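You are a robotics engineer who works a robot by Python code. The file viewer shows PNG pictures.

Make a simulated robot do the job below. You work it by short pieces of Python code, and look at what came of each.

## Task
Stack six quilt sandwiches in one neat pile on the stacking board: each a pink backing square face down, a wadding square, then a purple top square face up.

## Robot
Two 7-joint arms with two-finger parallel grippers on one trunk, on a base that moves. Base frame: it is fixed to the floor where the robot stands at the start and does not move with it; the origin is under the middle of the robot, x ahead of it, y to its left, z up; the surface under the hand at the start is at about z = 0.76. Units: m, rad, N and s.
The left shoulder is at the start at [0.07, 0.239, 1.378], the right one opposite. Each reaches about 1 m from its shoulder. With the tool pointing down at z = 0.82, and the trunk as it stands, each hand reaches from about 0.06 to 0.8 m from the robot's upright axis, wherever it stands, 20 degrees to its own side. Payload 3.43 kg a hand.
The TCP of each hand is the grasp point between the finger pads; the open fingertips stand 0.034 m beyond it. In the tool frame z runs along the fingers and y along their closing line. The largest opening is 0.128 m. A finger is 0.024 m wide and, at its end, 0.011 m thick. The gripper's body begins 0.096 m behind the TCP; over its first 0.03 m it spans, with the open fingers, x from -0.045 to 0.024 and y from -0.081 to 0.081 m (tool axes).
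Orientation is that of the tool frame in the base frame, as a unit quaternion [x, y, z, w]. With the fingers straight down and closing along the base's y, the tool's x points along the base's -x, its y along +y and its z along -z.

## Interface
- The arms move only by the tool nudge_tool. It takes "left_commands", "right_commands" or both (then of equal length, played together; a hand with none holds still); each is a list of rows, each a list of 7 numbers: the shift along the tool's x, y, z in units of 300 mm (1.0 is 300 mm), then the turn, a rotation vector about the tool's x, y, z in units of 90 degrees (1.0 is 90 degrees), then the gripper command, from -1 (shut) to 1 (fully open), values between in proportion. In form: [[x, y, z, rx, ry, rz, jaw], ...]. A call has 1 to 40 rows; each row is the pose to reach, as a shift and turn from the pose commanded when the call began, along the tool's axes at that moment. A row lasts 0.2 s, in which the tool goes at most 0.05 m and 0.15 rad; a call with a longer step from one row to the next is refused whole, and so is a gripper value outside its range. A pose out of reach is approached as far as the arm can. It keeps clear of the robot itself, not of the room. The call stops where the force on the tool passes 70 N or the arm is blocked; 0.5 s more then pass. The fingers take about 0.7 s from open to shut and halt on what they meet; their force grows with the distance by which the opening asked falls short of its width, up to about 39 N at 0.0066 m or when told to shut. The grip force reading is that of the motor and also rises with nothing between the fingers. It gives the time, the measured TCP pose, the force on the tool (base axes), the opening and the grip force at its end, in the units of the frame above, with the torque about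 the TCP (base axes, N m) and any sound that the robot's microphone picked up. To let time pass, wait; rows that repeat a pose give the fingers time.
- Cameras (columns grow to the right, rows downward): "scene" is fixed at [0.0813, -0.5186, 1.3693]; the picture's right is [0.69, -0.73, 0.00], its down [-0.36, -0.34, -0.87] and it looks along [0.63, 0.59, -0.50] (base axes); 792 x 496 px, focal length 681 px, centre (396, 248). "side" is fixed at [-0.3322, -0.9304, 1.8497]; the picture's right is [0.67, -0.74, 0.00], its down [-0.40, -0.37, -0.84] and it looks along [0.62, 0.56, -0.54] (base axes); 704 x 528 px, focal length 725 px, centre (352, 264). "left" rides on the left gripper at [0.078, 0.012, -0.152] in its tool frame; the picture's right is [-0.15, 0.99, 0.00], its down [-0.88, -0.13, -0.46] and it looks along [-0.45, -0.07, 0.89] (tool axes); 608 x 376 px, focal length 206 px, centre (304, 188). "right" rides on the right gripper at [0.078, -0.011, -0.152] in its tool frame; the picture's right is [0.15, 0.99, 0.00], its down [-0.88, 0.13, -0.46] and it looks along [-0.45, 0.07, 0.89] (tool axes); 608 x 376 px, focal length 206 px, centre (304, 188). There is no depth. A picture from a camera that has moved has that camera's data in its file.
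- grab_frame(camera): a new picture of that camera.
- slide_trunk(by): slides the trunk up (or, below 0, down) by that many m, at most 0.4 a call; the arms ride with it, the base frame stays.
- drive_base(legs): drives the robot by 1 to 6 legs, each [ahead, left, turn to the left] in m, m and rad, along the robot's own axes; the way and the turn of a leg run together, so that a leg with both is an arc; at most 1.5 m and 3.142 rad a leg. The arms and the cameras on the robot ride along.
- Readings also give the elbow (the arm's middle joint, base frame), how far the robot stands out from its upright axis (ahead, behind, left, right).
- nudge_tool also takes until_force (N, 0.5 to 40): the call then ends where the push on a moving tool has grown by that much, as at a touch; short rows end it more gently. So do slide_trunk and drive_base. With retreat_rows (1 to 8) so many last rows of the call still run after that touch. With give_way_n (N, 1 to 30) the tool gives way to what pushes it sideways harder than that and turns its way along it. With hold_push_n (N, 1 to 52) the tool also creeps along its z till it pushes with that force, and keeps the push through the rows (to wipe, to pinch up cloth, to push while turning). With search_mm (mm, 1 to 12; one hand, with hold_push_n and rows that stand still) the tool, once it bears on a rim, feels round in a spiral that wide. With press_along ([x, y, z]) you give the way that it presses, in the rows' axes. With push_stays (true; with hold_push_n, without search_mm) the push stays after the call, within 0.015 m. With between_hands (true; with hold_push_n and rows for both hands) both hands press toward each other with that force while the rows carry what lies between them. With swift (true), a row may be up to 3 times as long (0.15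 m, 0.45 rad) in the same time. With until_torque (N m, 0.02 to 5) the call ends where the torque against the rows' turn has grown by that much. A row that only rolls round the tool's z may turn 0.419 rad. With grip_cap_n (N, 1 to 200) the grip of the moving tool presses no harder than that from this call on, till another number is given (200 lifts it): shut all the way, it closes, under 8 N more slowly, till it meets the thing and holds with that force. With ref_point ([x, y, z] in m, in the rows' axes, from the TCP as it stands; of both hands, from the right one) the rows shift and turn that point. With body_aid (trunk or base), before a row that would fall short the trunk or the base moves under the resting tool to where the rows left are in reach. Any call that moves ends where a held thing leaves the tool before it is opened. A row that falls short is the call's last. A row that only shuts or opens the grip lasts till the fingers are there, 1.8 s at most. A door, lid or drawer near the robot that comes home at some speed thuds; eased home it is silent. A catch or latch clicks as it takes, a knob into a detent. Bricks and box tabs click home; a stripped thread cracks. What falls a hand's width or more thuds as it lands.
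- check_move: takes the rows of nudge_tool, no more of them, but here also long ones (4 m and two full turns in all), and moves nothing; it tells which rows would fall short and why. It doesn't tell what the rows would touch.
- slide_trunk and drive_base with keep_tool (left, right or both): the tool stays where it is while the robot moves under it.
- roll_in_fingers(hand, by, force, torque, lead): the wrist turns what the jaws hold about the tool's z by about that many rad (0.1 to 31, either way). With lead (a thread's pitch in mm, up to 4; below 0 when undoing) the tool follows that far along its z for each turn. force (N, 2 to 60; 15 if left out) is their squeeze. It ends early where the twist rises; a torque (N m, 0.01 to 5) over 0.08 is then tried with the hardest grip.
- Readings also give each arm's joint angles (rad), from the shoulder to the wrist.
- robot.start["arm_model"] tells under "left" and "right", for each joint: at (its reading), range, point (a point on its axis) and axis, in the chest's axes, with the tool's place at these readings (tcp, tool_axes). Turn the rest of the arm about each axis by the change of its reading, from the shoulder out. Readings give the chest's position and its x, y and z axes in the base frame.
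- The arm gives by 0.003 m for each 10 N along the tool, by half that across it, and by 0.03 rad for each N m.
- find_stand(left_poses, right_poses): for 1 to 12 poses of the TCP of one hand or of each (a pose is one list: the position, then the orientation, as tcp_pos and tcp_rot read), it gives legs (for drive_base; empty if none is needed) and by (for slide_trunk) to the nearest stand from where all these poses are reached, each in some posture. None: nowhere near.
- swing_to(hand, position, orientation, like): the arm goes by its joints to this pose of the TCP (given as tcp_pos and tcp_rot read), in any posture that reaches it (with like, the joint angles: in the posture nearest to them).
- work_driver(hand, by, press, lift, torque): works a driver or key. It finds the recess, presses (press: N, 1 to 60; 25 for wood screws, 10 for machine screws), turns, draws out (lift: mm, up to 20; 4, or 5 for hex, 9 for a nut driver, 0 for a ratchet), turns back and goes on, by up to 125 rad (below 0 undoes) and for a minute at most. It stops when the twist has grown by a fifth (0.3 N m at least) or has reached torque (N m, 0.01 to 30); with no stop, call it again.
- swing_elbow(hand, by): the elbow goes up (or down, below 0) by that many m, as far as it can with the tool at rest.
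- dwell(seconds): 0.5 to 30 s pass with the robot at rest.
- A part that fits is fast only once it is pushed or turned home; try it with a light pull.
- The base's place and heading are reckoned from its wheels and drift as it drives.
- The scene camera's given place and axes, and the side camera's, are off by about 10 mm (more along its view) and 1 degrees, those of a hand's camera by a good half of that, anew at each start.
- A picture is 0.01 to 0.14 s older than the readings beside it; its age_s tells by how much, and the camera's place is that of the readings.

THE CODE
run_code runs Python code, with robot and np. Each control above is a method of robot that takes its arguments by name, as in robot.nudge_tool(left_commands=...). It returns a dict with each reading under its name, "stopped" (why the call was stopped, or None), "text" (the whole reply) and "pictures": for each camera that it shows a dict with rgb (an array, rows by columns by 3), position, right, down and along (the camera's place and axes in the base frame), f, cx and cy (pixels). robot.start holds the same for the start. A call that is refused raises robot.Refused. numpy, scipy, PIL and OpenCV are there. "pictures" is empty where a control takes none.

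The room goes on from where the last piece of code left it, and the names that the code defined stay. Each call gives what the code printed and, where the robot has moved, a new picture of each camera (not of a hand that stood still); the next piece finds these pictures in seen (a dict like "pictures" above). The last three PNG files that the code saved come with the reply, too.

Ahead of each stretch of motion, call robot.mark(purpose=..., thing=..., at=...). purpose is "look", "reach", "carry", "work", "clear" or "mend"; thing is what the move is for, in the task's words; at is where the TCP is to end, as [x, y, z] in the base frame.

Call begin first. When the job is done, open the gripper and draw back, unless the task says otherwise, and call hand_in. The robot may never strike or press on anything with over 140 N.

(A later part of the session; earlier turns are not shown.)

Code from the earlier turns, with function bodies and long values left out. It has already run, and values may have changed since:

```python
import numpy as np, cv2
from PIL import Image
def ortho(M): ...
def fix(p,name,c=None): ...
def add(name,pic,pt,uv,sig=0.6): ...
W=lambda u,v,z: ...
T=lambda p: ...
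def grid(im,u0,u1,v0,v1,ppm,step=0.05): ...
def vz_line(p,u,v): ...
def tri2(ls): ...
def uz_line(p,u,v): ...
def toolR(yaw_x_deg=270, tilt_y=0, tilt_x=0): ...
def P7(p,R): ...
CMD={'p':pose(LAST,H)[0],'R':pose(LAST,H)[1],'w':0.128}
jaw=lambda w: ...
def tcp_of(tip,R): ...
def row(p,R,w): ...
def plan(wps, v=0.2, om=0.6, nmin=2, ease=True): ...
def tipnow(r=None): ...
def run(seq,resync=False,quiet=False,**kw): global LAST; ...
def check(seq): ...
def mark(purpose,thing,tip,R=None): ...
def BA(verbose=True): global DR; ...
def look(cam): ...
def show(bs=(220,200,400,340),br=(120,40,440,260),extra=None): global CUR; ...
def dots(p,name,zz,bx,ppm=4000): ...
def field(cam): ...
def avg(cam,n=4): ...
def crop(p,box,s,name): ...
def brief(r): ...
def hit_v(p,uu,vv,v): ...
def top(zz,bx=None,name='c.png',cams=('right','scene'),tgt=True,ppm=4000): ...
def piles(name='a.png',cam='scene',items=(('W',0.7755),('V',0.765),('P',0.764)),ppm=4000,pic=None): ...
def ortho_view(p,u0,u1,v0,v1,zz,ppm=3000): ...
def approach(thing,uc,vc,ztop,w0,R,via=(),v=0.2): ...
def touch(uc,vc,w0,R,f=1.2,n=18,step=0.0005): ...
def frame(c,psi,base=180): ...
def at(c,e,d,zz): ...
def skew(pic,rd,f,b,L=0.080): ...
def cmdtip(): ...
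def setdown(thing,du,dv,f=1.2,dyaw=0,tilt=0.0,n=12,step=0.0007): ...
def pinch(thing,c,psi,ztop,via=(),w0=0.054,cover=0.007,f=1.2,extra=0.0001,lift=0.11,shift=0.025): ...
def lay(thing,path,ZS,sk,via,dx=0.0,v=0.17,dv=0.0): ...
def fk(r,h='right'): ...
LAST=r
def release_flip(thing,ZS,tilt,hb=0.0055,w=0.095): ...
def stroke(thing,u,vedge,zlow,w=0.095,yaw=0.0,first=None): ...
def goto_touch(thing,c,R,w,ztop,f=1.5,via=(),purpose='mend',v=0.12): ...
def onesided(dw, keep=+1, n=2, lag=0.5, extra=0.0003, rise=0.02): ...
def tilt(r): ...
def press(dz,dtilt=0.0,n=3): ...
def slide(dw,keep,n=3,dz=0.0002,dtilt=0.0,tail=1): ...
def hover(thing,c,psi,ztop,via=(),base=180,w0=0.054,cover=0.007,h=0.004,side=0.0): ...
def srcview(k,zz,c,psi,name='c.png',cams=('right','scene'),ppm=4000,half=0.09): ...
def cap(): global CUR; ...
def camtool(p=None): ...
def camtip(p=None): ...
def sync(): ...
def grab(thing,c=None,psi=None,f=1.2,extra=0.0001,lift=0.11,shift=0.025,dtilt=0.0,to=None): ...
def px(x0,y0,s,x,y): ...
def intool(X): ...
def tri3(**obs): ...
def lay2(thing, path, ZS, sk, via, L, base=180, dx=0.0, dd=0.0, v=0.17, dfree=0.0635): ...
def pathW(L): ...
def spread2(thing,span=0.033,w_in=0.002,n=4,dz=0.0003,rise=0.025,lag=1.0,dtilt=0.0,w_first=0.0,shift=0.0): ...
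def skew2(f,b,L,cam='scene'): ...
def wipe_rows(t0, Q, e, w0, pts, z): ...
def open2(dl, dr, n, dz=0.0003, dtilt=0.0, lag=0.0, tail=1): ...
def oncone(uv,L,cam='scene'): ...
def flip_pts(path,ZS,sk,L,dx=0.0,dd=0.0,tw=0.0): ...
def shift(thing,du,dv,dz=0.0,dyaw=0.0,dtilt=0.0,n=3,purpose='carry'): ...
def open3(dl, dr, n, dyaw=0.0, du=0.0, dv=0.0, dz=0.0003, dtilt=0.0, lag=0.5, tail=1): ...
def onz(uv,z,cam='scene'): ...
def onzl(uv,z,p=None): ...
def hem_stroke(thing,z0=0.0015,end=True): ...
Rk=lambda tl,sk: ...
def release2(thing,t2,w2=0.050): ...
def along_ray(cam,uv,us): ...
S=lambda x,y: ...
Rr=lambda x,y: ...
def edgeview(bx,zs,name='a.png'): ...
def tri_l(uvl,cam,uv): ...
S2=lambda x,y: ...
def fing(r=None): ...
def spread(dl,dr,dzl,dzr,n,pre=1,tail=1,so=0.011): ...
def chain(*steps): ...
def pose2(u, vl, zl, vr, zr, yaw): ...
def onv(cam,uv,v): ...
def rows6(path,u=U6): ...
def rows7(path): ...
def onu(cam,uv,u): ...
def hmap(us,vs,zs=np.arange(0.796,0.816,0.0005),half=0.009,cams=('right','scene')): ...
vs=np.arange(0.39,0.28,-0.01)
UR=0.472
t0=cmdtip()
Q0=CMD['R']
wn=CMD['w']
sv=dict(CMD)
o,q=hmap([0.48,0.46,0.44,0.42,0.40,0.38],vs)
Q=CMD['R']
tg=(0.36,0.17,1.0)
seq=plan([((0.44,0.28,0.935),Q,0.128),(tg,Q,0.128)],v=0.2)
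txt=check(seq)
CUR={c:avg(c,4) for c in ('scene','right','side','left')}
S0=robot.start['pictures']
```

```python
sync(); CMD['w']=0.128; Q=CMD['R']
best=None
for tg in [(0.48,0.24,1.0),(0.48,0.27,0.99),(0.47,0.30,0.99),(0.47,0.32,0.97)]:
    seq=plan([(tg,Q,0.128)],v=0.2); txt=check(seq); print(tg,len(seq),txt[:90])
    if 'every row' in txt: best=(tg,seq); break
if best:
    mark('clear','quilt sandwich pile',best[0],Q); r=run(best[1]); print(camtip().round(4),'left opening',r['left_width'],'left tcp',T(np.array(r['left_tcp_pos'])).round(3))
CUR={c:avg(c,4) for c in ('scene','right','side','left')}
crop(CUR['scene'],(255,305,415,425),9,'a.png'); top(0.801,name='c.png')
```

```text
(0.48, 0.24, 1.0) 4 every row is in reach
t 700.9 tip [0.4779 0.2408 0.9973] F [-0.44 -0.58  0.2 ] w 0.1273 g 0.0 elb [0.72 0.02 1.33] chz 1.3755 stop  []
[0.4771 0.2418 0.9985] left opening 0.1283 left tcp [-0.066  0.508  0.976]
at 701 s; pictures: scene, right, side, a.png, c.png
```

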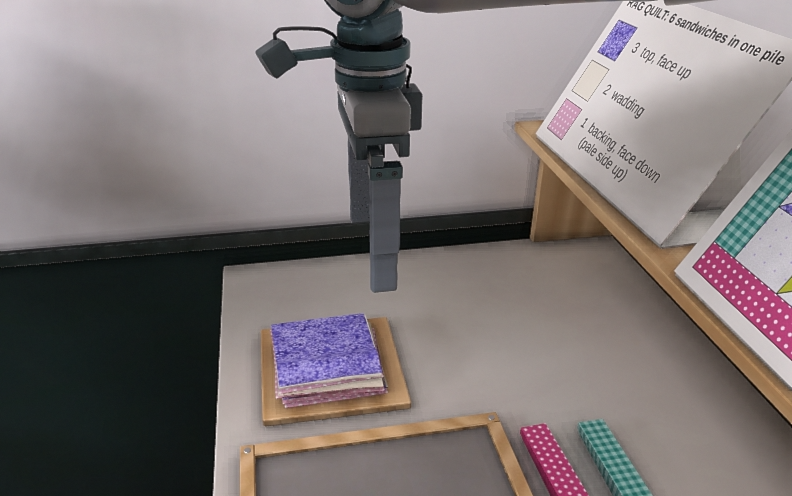

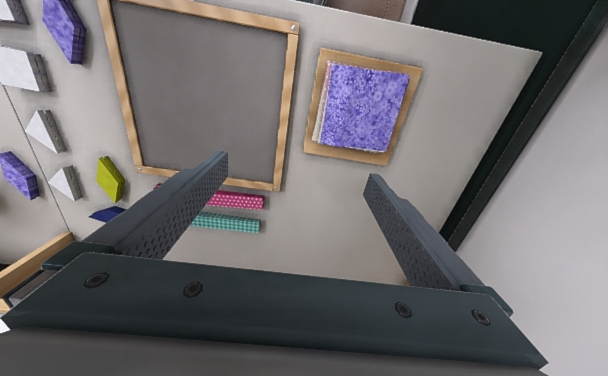

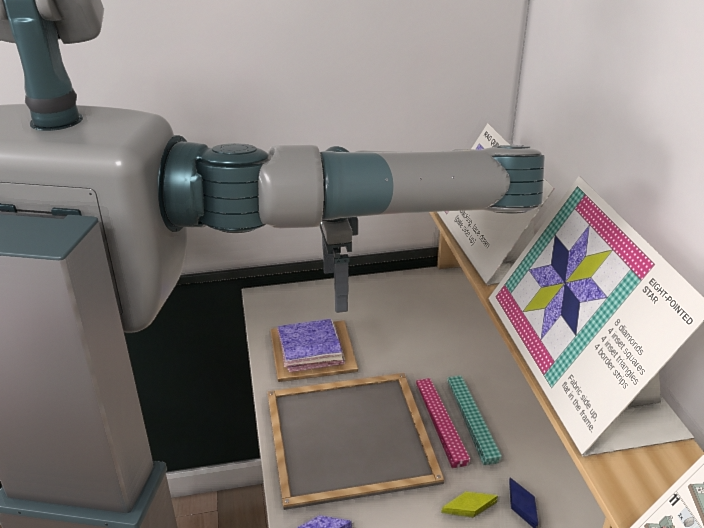

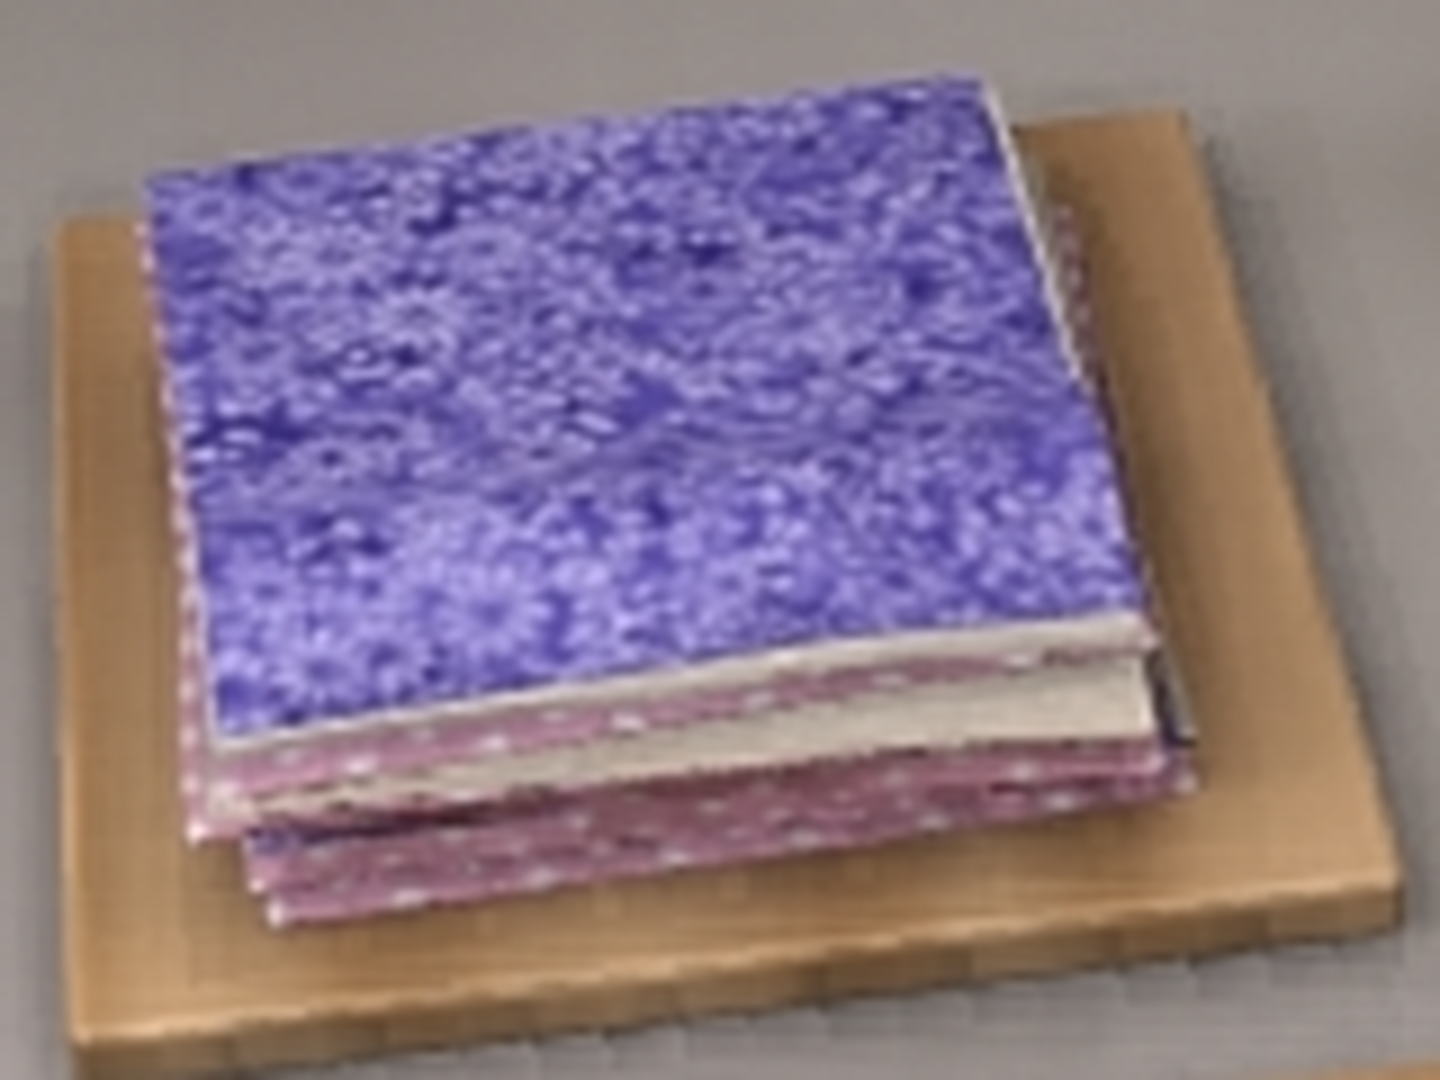

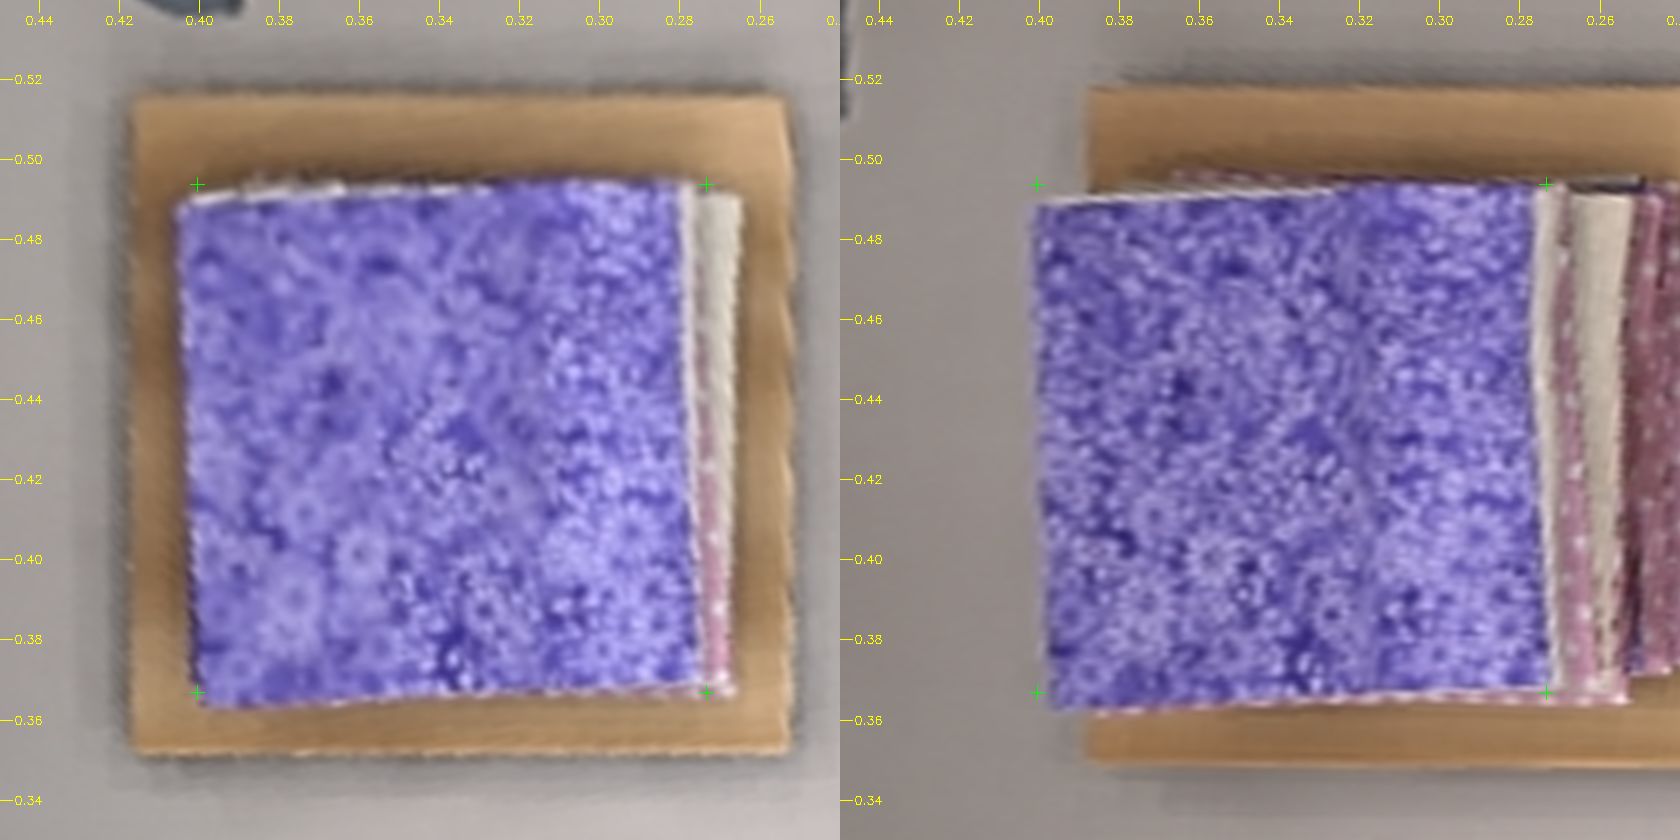

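Request:
hand_in()

```text
Handed in.
```

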